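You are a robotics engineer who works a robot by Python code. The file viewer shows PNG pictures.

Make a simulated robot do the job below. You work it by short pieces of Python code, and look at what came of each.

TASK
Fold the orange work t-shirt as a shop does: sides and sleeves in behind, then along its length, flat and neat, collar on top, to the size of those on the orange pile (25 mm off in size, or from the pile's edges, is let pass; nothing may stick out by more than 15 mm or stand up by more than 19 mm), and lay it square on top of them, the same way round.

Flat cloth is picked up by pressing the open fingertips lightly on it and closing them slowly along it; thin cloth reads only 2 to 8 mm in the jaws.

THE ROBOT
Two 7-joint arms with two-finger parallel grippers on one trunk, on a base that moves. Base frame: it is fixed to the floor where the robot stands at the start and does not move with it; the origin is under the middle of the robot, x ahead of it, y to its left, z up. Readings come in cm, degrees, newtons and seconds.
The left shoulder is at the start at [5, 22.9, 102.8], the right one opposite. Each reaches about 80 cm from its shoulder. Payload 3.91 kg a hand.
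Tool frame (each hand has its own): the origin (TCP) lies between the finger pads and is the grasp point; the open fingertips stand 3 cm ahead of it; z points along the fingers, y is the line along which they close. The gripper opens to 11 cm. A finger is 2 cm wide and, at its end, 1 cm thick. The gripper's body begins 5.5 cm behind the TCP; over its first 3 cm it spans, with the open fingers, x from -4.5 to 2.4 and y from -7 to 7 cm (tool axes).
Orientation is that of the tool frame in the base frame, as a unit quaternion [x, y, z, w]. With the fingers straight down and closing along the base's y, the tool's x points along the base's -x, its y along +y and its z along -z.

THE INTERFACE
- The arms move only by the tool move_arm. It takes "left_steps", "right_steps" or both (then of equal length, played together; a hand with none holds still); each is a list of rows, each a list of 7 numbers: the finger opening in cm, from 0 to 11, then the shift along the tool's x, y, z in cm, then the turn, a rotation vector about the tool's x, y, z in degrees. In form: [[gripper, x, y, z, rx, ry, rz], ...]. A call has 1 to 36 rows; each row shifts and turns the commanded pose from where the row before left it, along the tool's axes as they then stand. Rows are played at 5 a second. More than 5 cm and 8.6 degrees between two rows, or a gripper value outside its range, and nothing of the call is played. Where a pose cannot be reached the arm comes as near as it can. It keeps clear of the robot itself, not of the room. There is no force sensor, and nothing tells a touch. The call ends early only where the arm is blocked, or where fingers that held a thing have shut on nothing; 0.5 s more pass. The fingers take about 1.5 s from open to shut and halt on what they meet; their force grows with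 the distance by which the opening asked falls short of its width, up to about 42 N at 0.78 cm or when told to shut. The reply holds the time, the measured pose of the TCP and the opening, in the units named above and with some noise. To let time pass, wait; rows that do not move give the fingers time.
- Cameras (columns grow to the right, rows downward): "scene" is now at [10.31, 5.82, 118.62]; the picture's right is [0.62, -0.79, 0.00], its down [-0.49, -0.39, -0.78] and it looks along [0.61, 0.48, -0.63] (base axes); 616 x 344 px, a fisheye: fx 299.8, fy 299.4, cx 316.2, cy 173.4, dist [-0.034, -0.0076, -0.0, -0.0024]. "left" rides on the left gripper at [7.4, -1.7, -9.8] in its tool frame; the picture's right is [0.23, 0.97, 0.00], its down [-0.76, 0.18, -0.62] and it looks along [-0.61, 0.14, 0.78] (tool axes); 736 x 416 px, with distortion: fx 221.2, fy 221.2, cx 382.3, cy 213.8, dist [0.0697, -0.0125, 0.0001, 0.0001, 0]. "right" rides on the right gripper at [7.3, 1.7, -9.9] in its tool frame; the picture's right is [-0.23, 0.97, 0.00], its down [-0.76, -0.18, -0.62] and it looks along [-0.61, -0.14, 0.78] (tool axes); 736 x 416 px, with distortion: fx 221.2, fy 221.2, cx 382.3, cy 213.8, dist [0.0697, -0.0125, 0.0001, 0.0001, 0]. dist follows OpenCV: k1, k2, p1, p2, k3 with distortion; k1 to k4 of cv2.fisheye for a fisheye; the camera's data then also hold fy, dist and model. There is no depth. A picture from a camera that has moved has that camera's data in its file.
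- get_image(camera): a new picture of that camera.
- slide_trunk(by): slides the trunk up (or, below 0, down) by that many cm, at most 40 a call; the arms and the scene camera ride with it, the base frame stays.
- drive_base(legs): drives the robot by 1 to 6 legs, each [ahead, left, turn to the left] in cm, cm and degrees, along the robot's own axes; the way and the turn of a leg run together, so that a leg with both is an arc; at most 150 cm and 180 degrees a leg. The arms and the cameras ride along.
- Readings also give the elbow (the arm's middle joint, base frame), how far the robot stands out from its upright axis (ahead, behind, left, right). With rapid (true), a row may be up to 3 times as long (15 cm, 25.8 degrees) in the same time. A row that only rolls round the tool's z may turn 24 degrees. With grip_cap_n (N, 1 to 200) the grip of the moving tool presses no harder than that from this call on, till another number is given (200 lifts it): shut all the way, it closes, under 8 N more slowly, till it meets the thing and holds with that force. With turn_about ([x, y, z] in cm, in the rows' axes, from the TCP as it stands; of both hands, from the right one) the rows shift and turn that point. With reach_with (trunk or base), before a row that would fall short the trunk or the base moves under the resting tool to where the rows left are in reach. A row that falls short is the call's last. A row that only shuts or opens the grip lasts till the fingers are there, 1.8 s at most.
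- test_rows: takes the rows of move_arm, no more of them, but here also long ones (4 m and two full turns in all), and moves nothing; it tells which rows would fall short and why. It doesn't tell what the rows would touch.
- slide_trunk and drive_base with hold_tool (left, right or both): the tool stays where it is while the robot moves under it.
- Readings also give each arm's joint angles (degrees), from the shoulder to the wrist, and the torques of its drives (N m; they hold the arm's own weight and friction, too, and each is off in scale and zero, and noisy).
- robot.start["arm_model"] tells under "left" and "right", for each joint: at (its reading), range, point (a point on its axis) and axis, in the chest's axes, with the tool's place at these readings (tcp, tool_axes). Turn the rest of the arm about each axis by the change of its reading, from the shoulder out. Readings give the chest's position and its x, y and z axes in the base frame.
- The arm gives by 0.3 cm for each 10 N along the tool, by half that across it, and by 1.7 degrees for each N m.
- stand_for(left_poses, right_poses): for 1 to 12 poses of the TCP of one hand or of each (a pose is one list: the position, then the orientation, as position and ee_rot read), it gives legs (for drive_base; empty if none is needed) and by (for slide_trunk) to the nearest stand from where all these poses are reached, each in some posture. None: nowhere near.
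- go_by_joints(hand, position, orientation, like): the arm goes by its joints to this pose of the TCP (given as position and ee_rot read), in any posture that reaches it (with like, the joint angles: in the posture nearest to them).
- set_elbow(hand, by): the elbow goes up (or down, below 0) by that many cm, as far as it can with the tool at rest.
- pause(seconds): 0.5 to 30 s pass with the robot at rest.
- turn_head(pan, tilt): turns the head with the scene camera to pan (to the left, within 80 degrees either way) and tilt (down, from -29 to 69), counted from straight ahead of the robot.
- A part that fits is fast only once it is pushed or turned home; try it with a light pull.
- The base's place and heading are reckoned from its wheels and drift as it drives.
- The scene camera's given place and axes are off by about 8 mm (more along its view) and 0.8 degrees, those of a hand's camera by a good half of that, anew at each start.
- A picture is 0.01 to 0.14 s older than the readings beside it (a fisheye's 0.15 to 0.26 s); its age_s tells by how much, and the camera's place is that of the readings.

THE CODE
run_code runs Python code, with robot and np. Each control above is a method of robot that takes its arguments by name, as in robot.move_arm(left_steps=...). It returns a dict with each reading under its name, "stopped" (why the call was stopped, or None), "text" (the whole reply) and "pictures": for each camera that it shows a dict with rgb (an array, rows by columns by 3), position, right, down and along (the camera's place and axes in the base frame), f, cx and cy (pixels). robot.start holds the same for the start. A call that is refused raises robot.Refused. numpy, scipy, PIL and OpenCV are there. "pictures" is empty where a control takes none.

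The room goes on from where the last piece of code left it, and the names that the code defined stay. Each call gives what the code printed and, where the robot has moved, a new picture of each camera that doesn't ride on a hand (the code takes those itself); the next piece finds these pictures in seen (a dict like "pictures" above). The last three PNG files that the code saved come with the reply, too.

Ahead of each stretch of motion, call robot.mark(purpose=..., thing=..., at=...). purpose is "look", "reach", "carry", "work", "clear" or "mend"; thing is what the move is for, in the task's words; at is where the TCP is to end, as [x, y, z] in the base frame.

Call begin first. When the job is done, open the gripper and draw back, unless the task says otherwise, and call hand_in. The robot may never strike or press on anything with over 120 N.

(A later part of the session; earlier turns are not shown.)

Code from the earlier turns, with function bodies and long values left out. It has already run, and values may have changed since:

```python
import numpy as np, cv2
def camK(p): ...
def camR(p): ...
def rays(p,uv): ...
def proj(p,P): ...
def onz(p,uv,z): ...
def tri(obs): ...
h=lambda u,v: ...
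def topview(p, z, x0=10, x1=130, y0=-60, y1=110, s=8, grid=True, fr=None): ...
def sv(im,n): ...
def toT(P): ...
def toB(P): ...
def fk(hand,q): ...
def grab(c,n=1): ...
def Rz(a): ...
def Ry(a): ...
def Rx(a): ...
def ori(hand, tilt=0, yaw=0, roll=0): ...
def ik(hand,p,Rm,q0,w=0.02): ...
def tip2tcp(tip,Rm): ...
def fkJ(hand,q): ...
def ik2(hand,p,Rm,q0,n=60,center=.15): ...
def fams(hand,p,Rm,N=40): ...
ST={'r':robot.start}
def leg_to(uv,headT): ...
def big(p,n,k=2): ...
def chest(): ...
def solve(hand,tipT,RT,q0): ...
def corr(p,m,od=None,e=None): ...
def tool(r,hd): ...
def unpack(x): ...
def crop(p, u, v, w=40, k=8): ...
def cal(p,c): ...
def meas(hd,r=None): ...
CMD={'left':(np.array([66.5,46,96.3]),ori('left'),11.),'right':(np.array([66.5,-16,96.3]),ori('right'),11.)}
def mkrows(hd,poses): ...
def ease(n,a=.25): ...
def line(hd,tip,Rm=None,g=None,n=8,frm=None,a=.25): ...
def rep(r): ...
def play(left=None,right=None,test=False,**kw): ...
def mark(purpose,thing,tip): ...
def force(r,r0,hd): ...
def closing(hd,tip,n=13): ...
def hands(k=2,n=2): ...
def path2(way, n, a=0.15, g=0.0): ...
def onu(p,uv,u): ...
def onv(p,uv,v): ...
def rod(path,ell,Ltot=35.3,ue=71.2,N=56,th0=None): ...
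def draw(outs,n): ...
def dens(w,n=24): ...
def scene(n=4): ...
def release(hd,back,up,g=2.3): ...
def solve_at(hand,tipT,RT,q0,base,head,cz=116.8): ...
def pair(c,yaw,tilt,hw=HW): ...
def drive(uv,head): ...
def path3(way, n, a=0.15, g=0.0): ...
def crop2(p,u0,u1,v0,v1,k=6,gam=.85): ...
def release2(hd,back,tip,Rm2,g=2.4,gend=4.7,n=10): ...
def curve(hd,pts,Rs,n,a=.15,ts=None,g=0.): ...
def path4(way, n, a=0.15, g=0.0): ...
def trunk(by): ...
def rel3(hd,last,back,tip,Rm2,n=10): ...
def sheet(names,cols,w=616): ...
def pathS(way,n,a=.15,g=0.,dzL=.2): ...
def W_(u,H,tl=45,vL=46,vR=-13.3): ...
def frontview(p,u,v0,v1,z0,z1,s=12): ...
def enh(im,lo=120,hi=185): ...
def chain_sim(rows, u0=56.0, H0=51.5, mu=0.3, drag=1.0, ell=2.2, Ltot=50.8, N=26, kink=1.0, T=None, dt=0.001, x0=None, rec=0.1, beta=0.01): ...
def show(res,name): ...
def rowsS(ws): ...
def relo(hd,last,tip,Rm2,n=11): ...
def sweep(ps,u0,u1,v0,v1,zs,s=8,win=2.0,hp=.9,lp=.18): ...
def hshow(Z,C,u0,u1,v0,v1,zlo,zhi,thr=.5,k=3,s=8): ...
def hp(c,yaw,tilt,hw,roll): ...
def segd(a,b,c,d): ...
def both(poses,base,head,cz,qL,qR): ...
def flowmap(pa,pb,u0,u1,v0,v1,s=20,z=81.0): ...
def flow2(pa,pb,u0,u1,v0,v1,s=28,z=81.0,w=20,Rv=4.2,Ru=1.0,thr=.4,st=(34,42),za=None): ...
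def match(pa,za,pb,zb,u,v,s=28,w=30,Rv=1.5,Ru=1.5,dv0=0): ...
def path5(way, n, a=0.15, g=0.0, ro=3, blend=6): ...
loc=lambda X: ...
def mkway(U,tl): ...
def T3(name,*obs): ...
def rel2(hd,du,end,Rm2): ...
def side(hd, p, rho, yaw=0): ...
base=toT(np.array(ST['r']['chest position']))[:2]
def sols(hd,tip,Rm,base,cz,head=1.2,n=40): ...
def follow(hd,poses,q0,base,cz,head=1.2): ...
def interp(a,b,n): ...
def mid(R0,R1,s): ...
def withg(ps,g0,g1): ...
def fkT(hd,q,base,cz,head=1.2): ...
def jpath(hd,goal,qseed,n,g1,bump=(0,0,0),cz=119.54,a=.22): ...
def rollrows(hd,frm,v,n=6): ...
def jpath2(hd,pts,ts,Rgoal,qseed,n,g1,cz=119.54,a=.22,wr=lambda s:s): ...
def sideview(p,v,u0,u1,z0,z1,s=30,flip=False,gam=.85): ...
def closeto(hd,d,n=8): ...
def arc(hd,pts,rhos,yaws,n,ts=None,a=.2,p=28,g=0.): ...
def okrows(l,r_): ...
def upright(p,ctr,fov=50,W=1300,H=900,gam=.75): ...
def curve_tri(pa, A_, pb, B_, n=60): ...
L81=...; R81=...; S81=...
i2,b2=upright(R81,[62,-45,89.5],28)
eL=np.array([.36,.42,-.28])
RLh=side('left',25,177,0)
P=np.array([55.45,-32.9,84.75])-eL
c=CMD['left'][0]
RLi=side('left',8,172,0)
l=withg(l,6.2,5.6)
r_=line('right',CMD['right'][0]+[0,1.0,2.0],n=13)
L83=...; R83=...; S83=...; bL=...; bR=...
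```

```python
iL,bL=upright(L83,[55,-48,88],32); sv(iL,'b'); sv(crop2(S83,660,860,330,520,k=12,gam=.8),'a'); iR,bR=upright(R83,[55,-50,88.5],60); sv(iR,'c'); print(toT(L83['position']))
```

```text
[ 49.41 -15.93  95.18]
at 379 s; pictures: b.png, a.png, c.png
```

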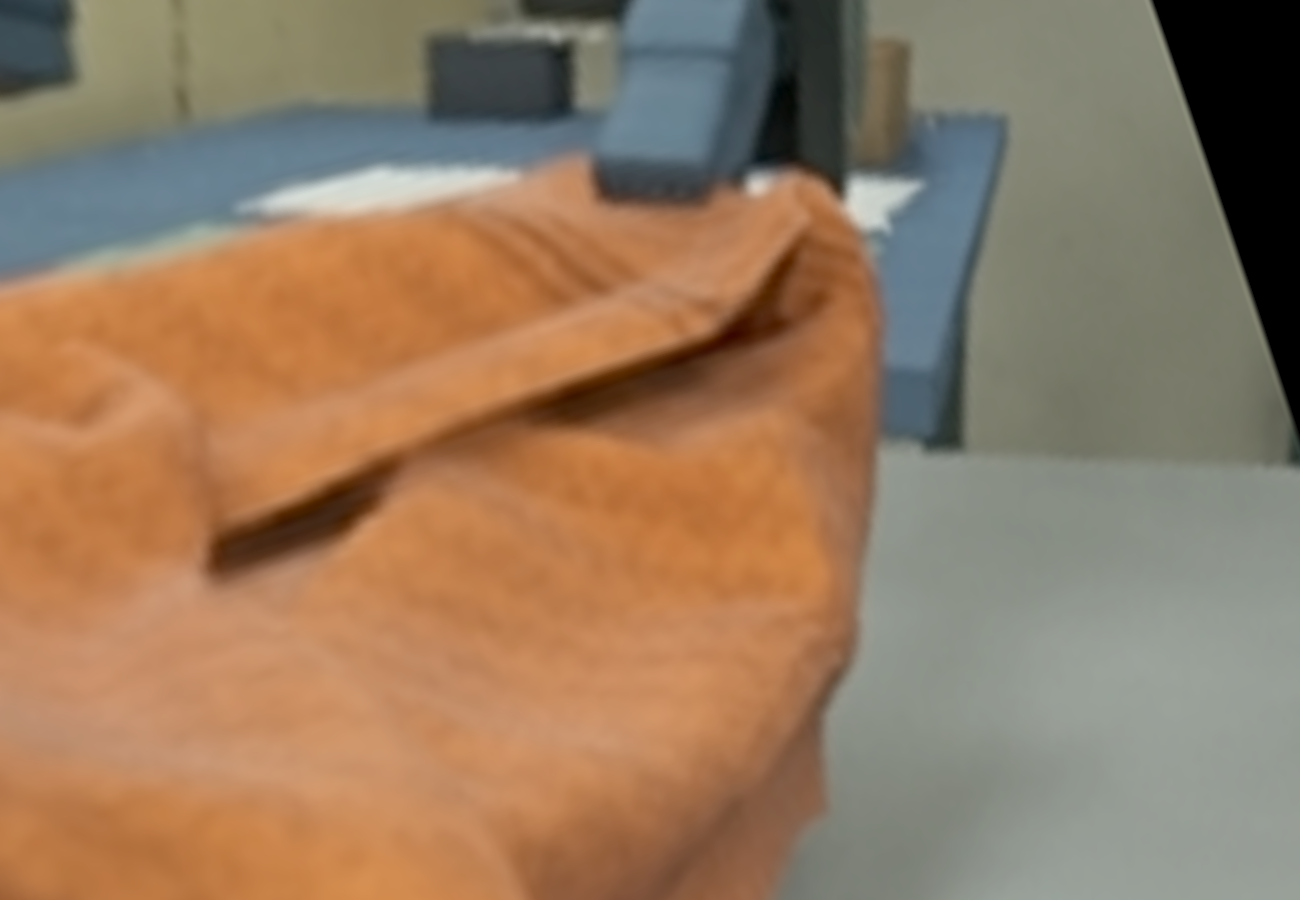

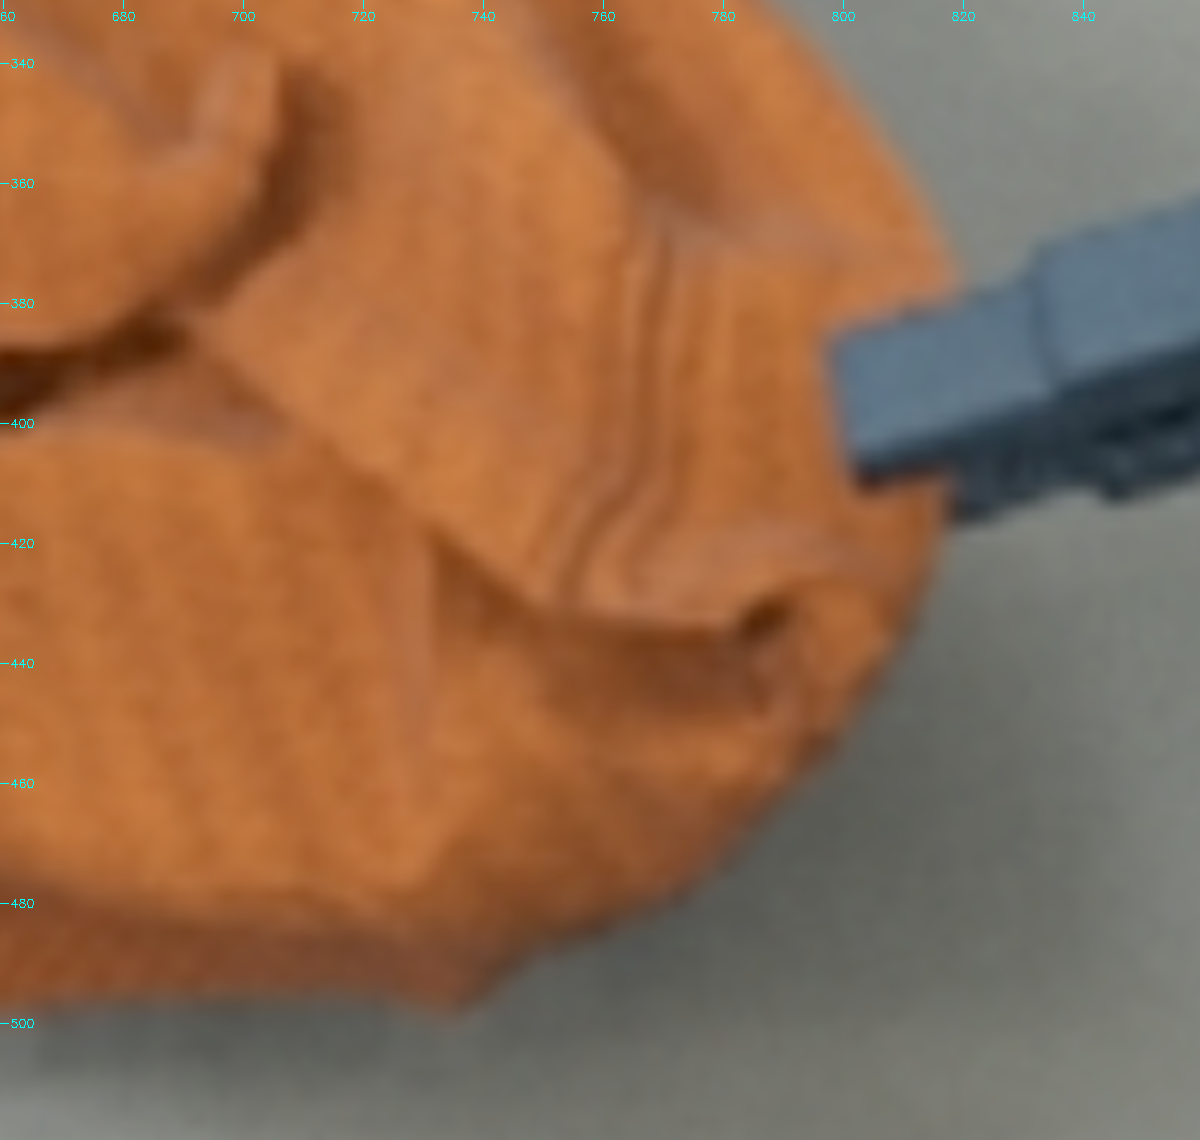

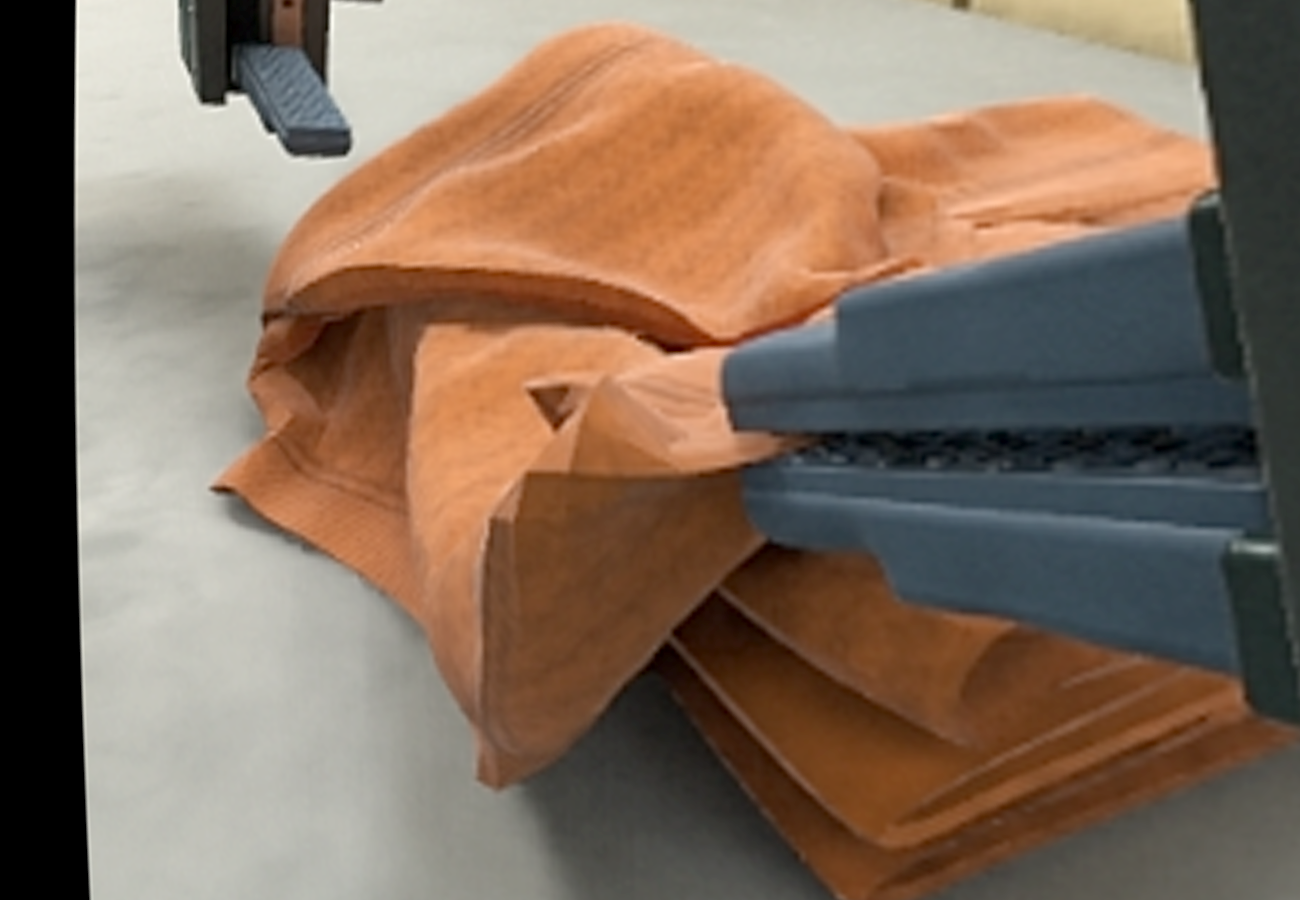

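```python
T3('R shoulder pt',(S83,(753,431)),(L83,bL(712,330)))
T3('R flap top kink',(S83,(783,434)),(L83,bL(805,218)))
T3('R collar tip',(S83,(737,499)),(L83,bL(824,810)),(R83,bR(492,787)))
for o in curve_tri(L83,[bL(*q) for q in [(620,355),(520,400),(420,440),(320,490),(220,535)]],S83,[(753,431),(730,417),(710,401),(693,385),(680,372)]): print('lip',o)
T3('back ridge end',(S83,(729,476)),(L83,bL(828,590)))
T3('back ridge under lip',(S83,(731,422)),(L83,bL(540,425)))
T3('seam hump',(S83,(768,366)),(L83,bL(455,207)))
```

```text
R shoulder pt [ 54.1 -49.6  89.4] [0.24, 0.24]
R flap top kink [ 52.9 -51.4  90.9] [0.28, 0.28]
R collar tip [ 52.2 -49.4  81.9] [0.17, 0.28, 0.12]
lip ([55.4, -47.6, 89.5], 0.01)
lip ([56.7, -46.8, 88.9], 0.01)
lip ([58.0, -46.1, 88.5], 0.01)
lip ([59.3, -45.6, 87.8], 0.01)
lip ([60.5, -45.0, 87.2], 0.01)
back ridge end [ 52.2 -48.1  85.9] [0.16, 0.16]
back ridge under lip [ 56.3 -48.3  88. ] [0.53, 0.53]
seam hump [ 58.6 -51.   91.2] [0.03, 0.03]
at 379 s; pictures: none, as the robot has not moved
```

```python
RLj=side('left',40,172,8); RRj=side('right',12,172,0)
l=curve('left',[[55.2,-35,93.6],[54.6,-44.8,91.9]],[side('left',28,172,4),RLj],14,a=.25); l=withg(l,5.6,3.2)
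r_=line('right',[55.3,-53.7,91.6],RRj,n=14)
if okrows(l,r_):
    mark('mend','right sleeve of the t-shirt',l[-1][0])
    r=play(l,r_); S84=scene(8); L84=cal(grab('left',4),'left'); R84=cal(grab('right',4),'right')
    sv(crop2(S84,560,900,280,530,k=8),'a'); iL,bL=upright(L84,[55,-49,89],60); sv(iL,'b'); iR,bR=upright(R84,[55,-49,89.5],55); sv(iR,'c')
```

```text
left 14 max step 2.09 3.86
right 14 max step 0.05 1.69
every row is in reach
t 381.9 stopped None chest z 112.05
  left tip [ 54.78 -44.37  91.63] err [ 0.18  0.43 -0.27] rot [-0.2 -0.4 -0.4] g 3.21 q [55, 37, -66, 124, -107, 56, -88] tq [11.7, -0.48, 5.67, 1.95, 0.18, -0.73, 0.02]
  right tip [ 55.43 -53.29  91.37] err [ 0.13  0.41 -0.23] rot [ 0.1 -0.8  0.2] g 0.25 q [21, 68, -40, 112, -36, 53, -172] tq [7.0, 6.91, 4.93, 2.29, 0.75, -0.14, 0.1]
at 382 s; pictures: scene, a.png, b.png, c.png
```

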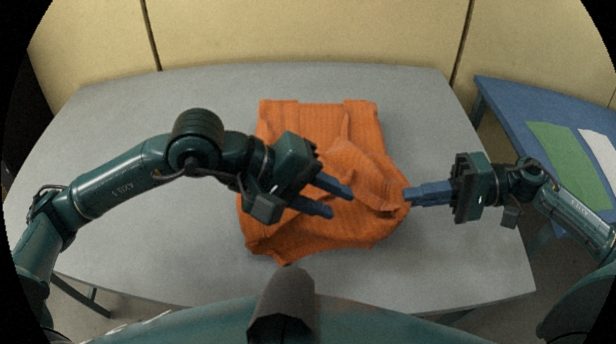

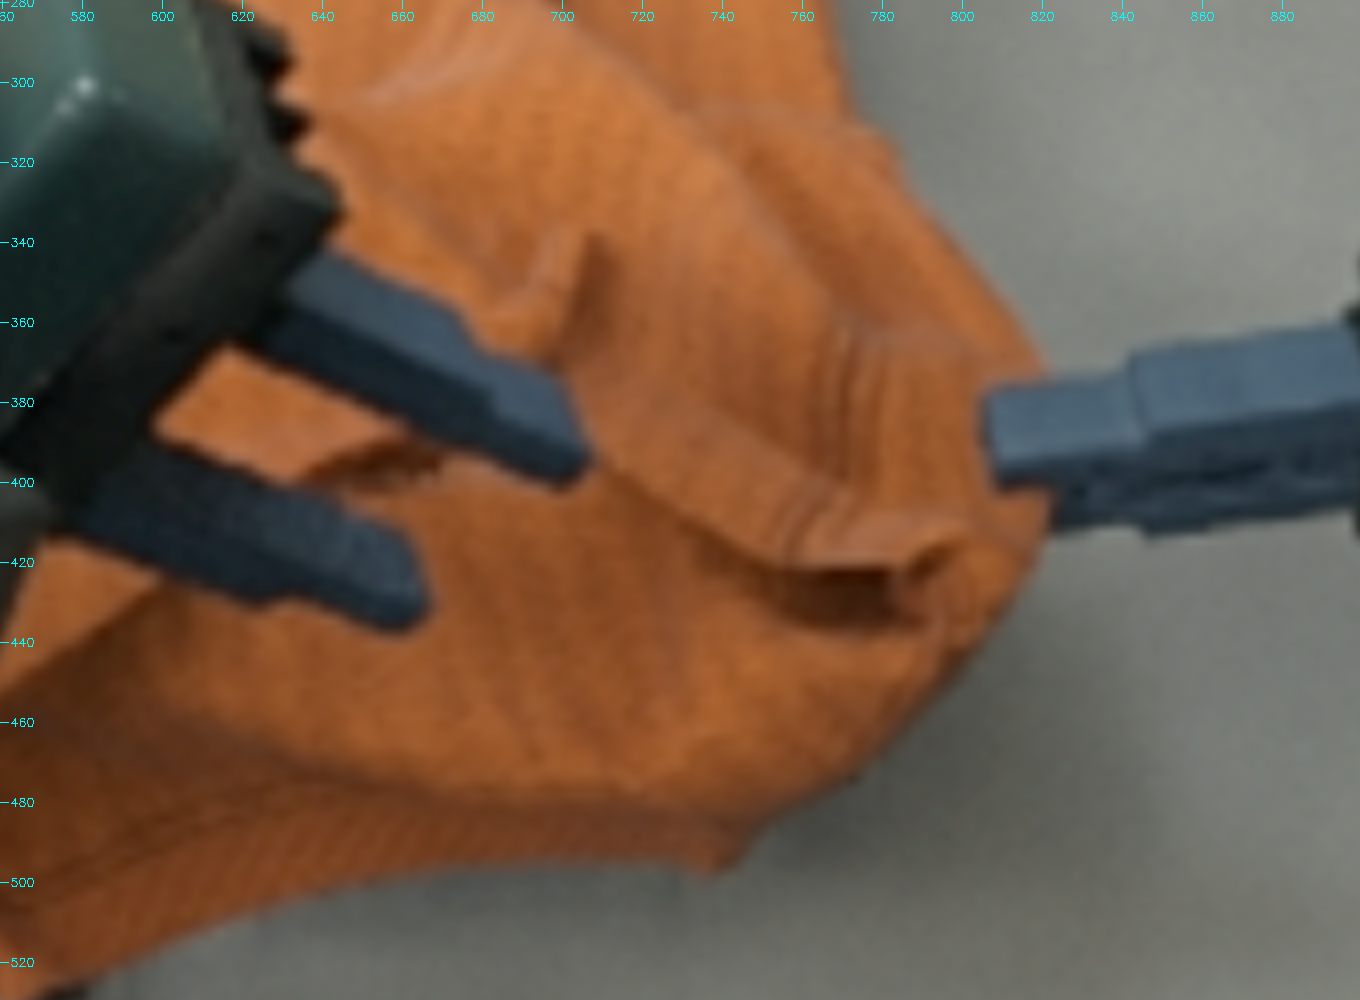

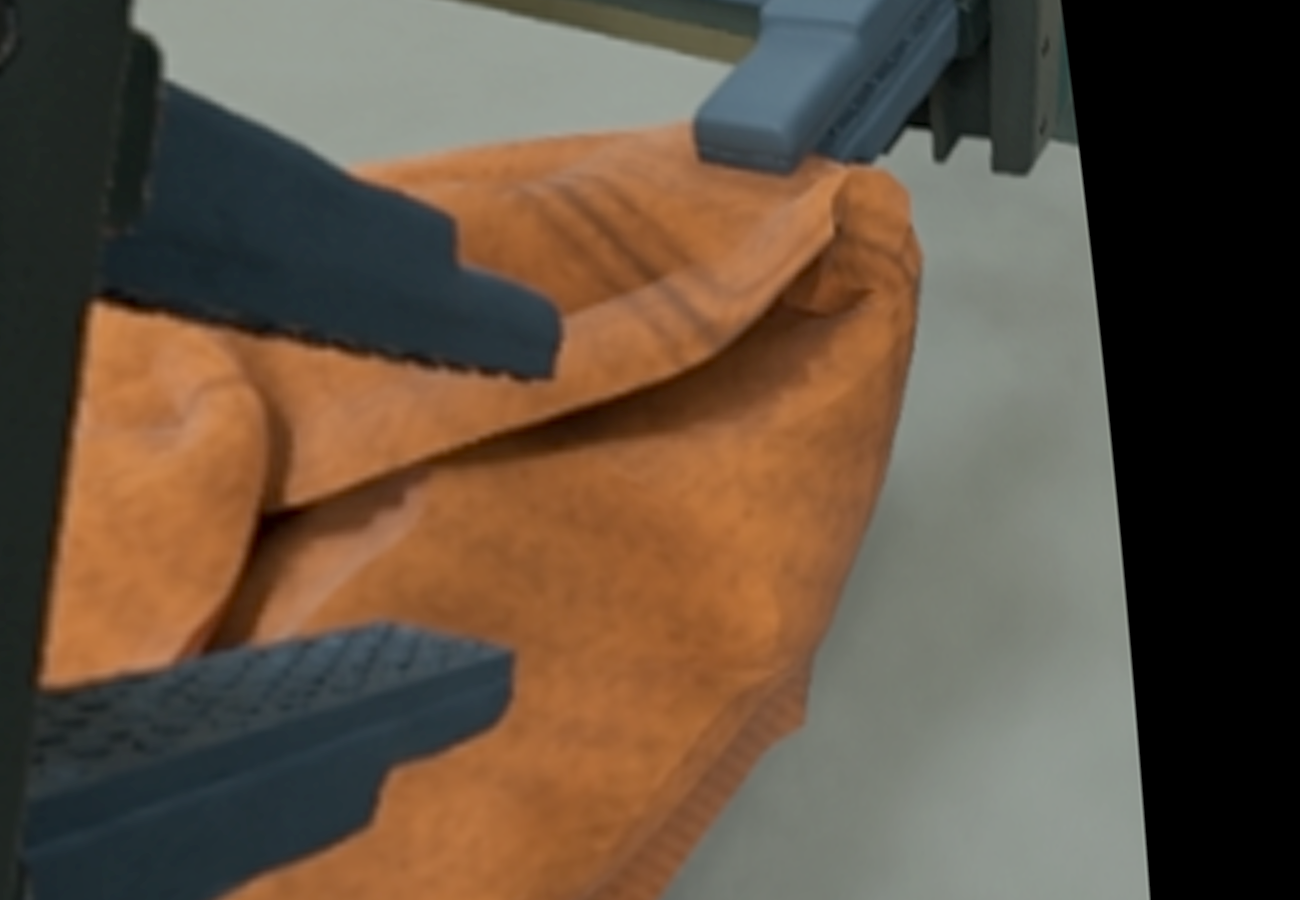

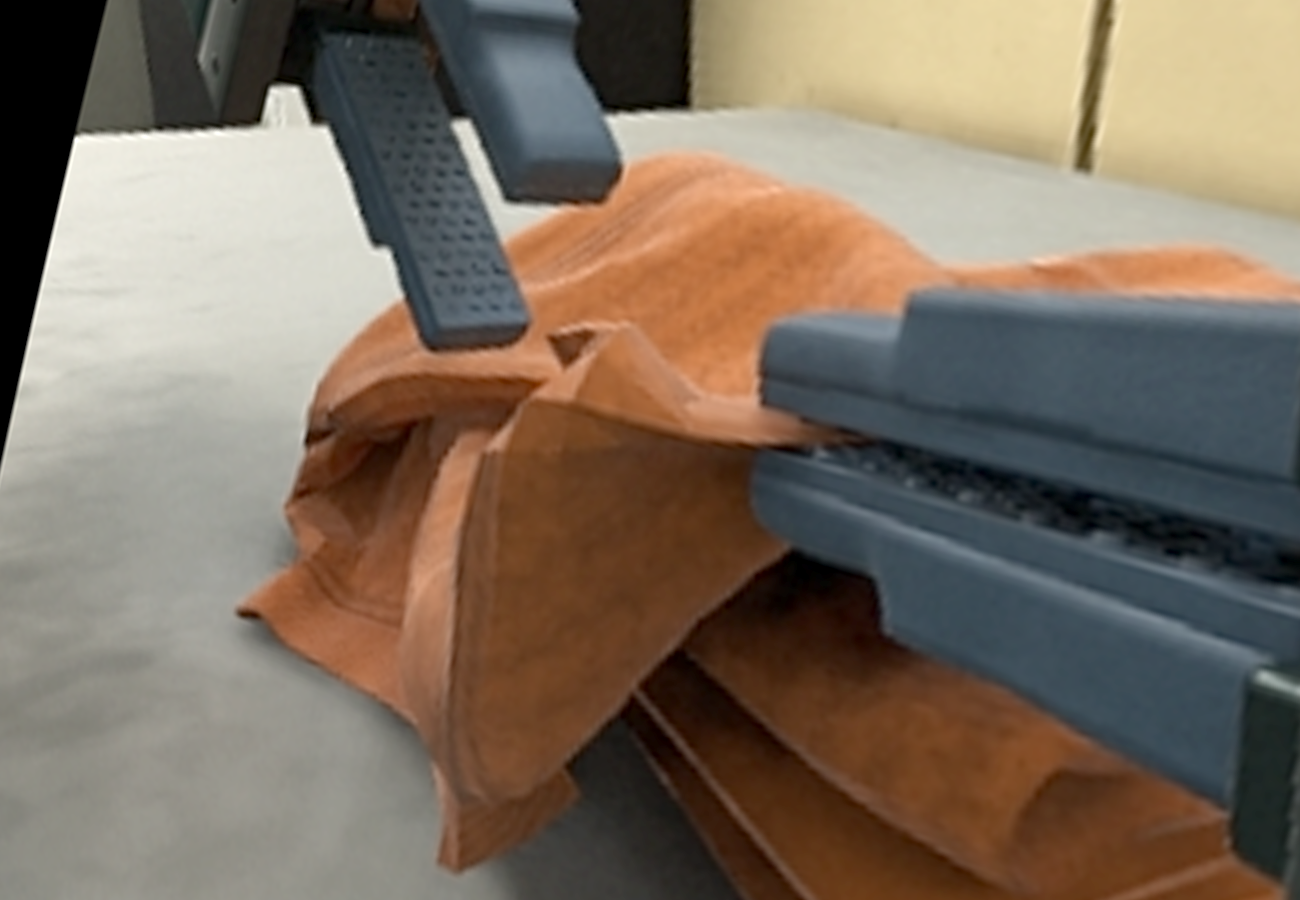

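```python
T3('R shoulder pt',(S84,(757,421)),(L84,bL(700,362)))
T3('R flap top kink',(S84,(783,422)),(L84,bL(835,232)))
for o in curve_tri(L84,[bL(*q) for q in [(640,385),(560,413),(480,442),(400,470),(300,508)]],S84,[(757,421),(740,414),(722,403),(708,392),(695,380)]): print('lip',o)
T3('ridge',(S84,(722,475)),(L84,bL(770,660)))
# shadow edge on the back panel
for o in curve_tri(L84,[bL(*q) for q in [(780,385),(700,420),(600,445)]],S84,[(790,435),(770,436),(752,430),(738,417),(722,405)]): print('back',o)
```

```text
R shoulder pt [ 54.4 -49.8  90.4] [0.21, 0.21]
R flap top kink [ 52.8 -51.1  92.6] [0.25, 0.25]
lip ([54.5, -47.9, 91.3], 0.0)
lip ([55.4, -47.2, 90.9], 0.0)
lip ([56.6, -46.6, 90.2], 0.0)
lip ([57.9, -46.1, 89.3], 0.0)
lip ([60.1, -45.7, 87.7], 0.08)
ridge [ 51.7 -47.5  87. ] [0.17, 0.17]
back ([52.8, -49.2, 91.1], 0.0)
back ([54.0, -48.9, 90.1], 0.0)
back ([55.4, -48.2, 89.5], 0.0)
at 382 s; pictures: none, as the robot has not moved
```

```python
eL=np.array([.18,.43,-.27]); P=np.array([55.25,-50.2,90.8])-eL
l=curve('left',[P+[-.25,3,.1],P],[RLj,RLj],7,a=.3); l=withg(l,3.2,2.6)
if okrows(l,None):
    r=play(l,None); L85=cal(grab('left',4),'left'); S85=scene(6)
    iL,bL=upright(L85,[55,-50,90],65); sv(iL,'b'); sv(crop2(S85,620,900,300,530,k=8),'a')
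```

```text
left 7 max step 1.22 0.0
every row is in reach
t 383.6 stopped None chest z 112.05
  left tip [ 55.18 -50.22  90.9 ] err [ 0.11  0.41 -0.17] rot [-0.2 -0.2 -0.5] g 2.62 q [56, 25, -69, 118, -115, 57, -83] tq [11.82, -1.55, 5.59, 2.13, 0.02, -0.78, 0.05]
  right tip [ 55.43 -53.29  91.39] err [ 0.13  0.41 -0.21] rot [ 0.1 -0.8  0.2] g 0.25 q [21, 68, -40, 112, -36, 53, -173] tq [6.39, 6.94, 5.18, 2.14, 0.74, -0.1, 0.08]
at 384 s; pictures: scene, b.png, a.png
```

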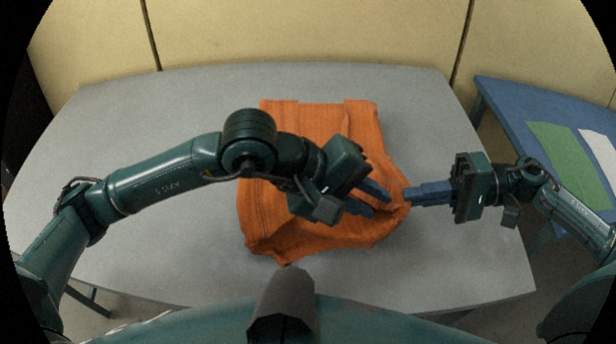

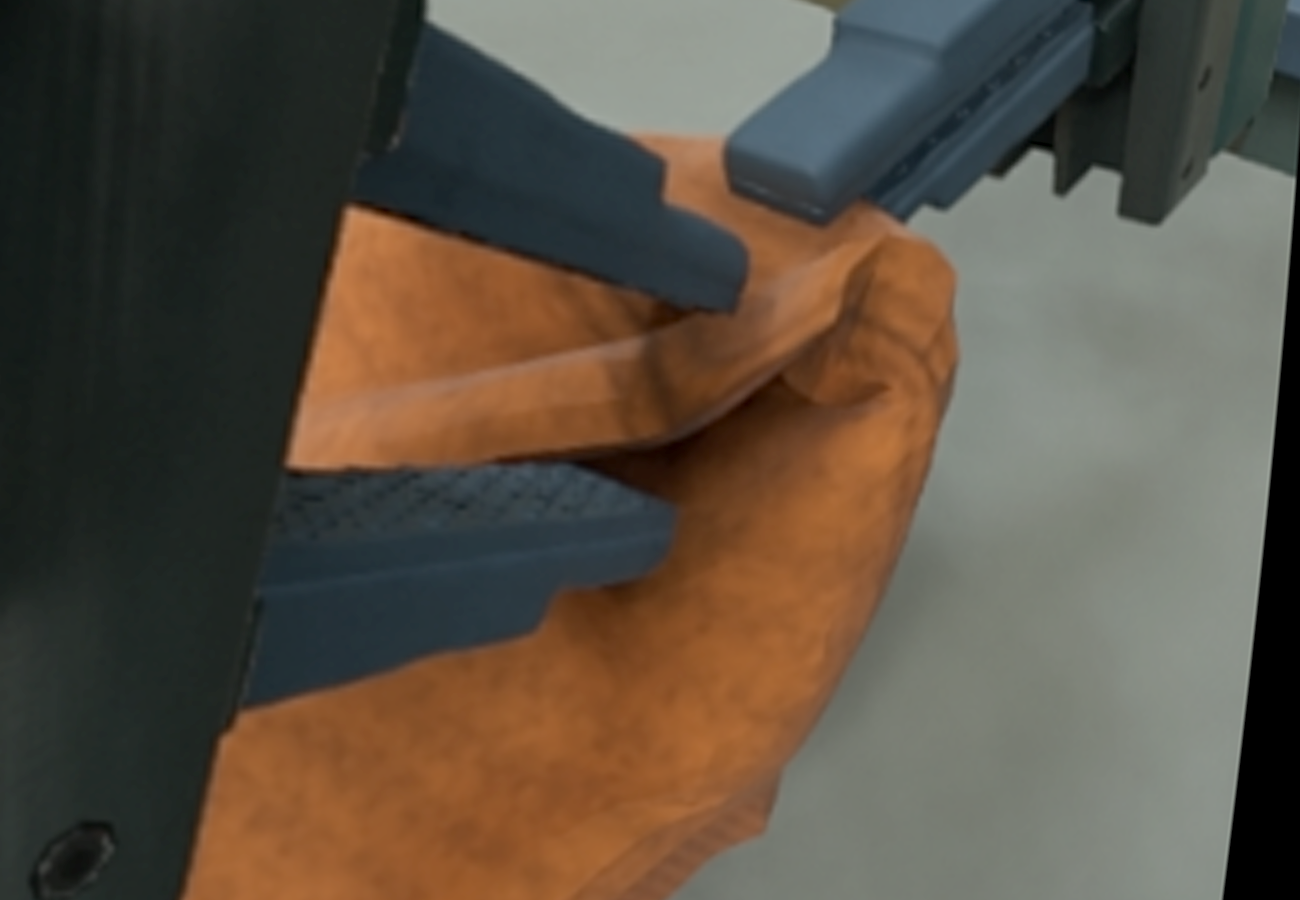

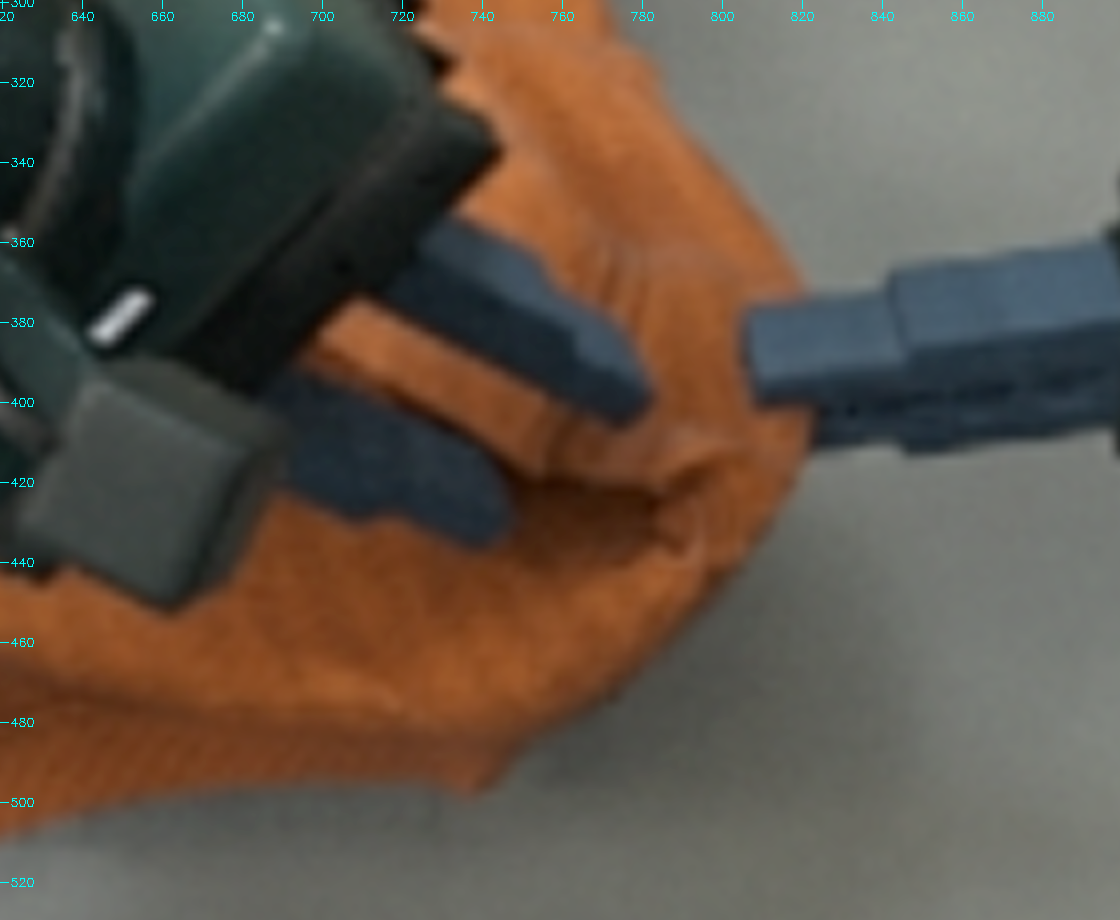

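```python
c=CMD['left'][0]
l=[(c+[.4,-.1,-.1],RLj,2.6),(c+[.9,-.2,-.2],RLj,2.6),(c+[1.25,-.25,-.2],RLj,2.3),(c+[1.3,-.25,-.1],RLj,1.2),(c+[1.3,-.25,0],RLj,0.),(c+[1.3,-.25,0],RLj,0.)]
r=play(l,None); L86=cal(grab('left',4),'left'); S86=scene(6); R86=cal(grab('right',4),'right')
iL,bL=upright(L86,[55,-50,90],65); sv(iL,'b'); sv(crop2(S86,620,900,300,530,k=8),'a'); iR,bR=upright(R86,[55,-50,89.5],55); sv(iR,'c')
```

```text
t 384.9 stopped None chest z 112.05
  left tip [ 56.56 -50.51  90.91] err [ 0.19  0.37 -0.16] rot [-0.3 -0.5 -0.5] g 0.23 q [57, 24, -69, 115, -113, 57, -86] tq [11.73, -1.45, 5.66, 2.05, 0.21, -0.67, -0.01]
  right tip [ 55.42 -53.27  91.36] err [ 0.12  0.43 -0.24] rot [ 0.  -0.8  0.2] g 0.25 q [21, 68, -40, 112, -36, 53, -172] tq [7.03, 6.59, 5.29, 2.07, 0.82, -0.17, 0.12]
at 385 s; pictures: scene, b.png, a.png, c.png
```

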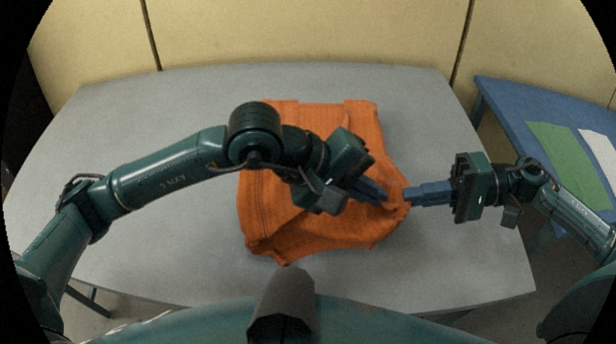

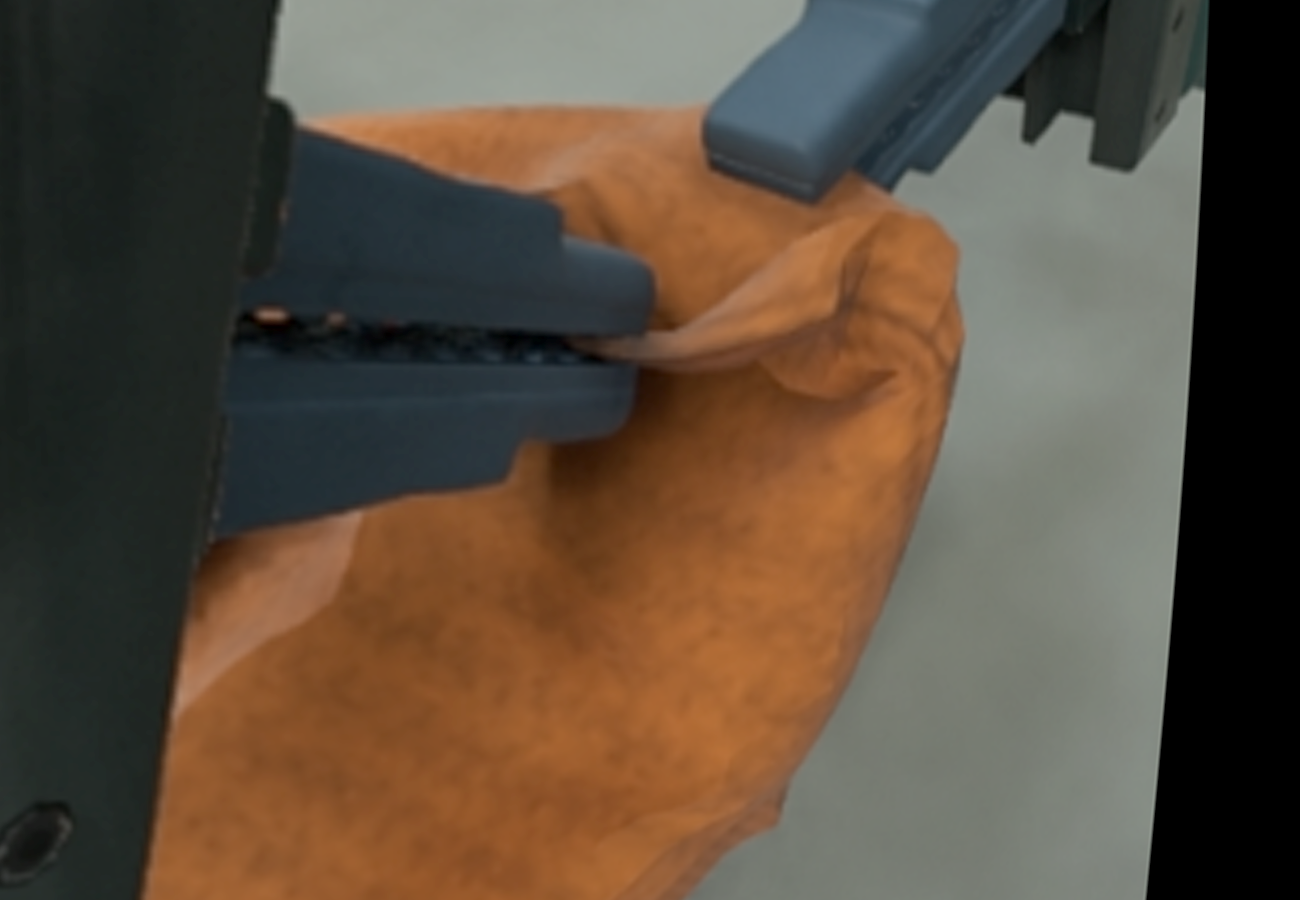

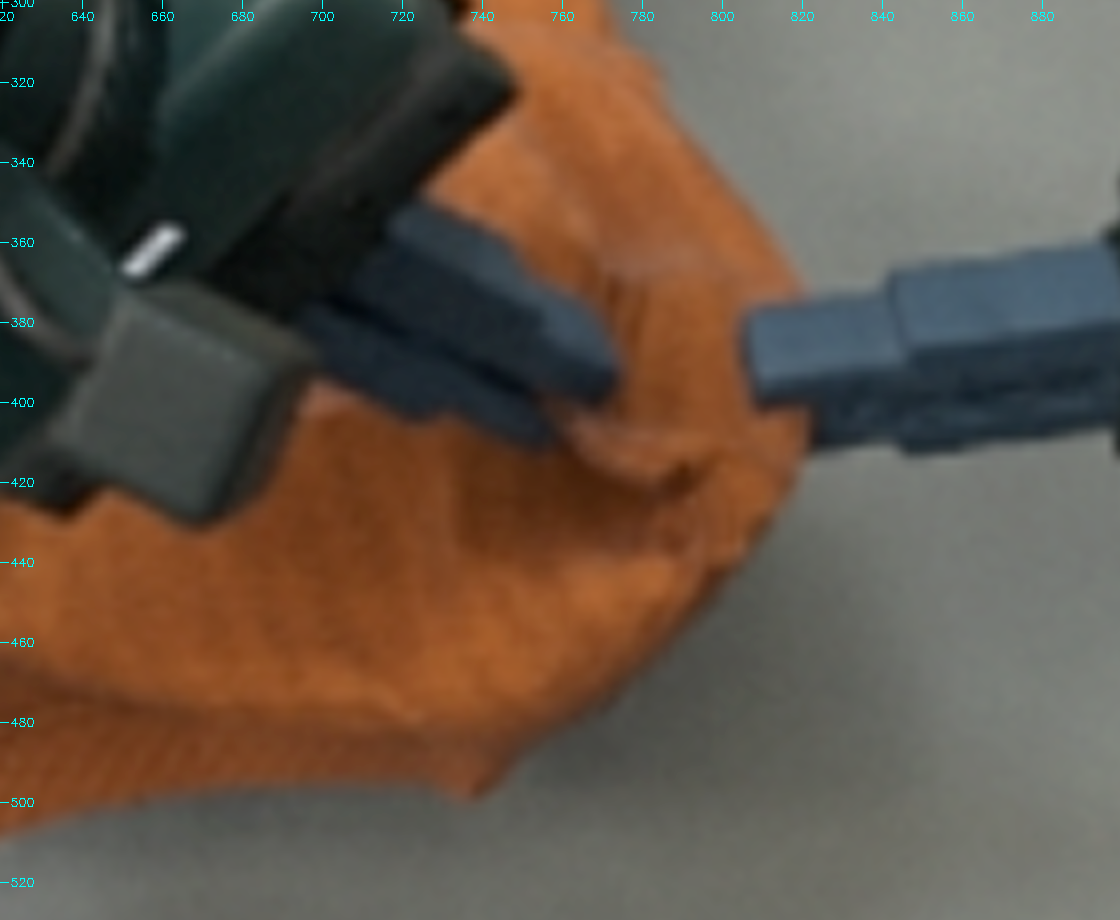

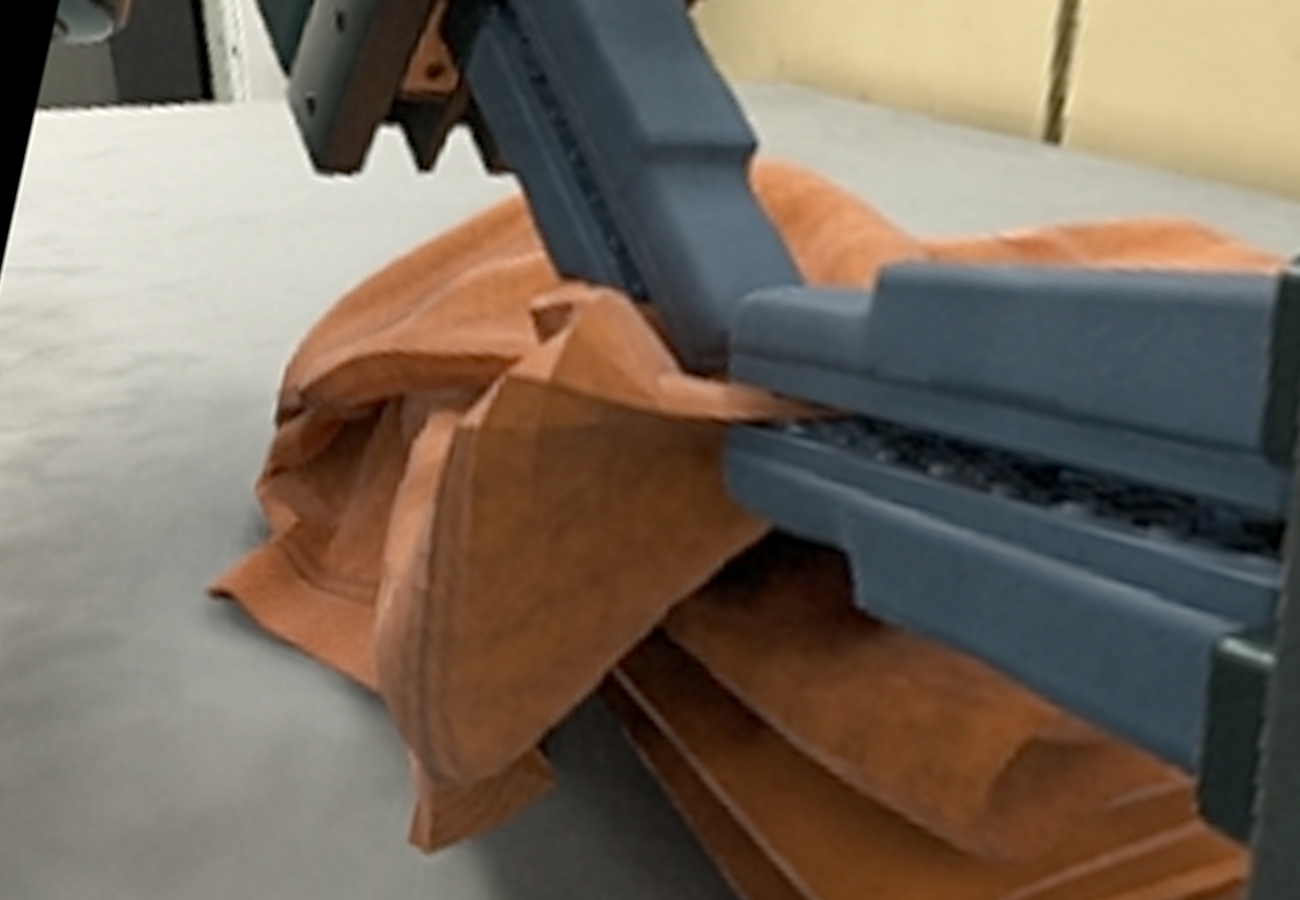

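```python
cL=CMD['left'][0]; cR=CMD['right'][0]; RRk=side('right',18,174,0)
r1=[(cR+[0,-.3,0],RRj,1.6),(cR+[0,-1.0,-.2],RRj,2.8),(cR+[0,-2.0,-.4],RRj,3.6)]
sv_=CMD['right']; CMD['right']=r1[-1]
r2=withg(curve('right',[cR+[-.1,-3.4,-1.4],[55.0,-57.2,88.0]],[mid(RRj,RRk,.5),RRk],10,a=.3),3.6,5.2); CMD['right']=sv_
l=[CMD['left']]*3+curve('left',[cL+[0,1.8,0],[56.3,-46.9,89.7]],[RLj,RLj],10,a=.3)
if okrows(l,r1+r2):
    mark('mend','right sleeve of the t-shirt',l[-1][0])
    r=play(l,r1+r2); L87=cal(grab('left',4),'left'); S87=scene(8); R87=cal(grab('right',4),'right')
    iL,bL=upright(L87,[54,-49,87],65); sv(iL,'b'); sv(crop2(S87,460,900,280,550,k=6.5),'a'); iR,bR=upright(R87,[55,-51,86.5],60); sv(iR,'c')
```

```text
left 13 max step 0.73 0.0
right 13 max step 1.02 0.9
every row is in reach
t 387.7 stopped None chest z 111.98
  left tip [ 56.46 -46.5   89.55] err [ 0.16  0.4  -0.15] rot [-0.2 -0.6 -0.5] g 0.23 q [55, 32, -68, 118, -110, 55, -90] tq [11.58, -0.36, 5.62, 2.37, 0.25, -0.81, 0.0]
  right tip [ 55.26 -56.75  87.77] err [ 0.26  0.45 -0.23] rot [ 0.2 -0.5  0. ] g 5.17 q [4, 60, -18, 109, -51, 64, -167] tq [6.38, 8.04, 4.55, 3.01, 0.67, -0.31, 0.17]
at 388 s; pictures: scene, b.png, a.png, c.png
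```

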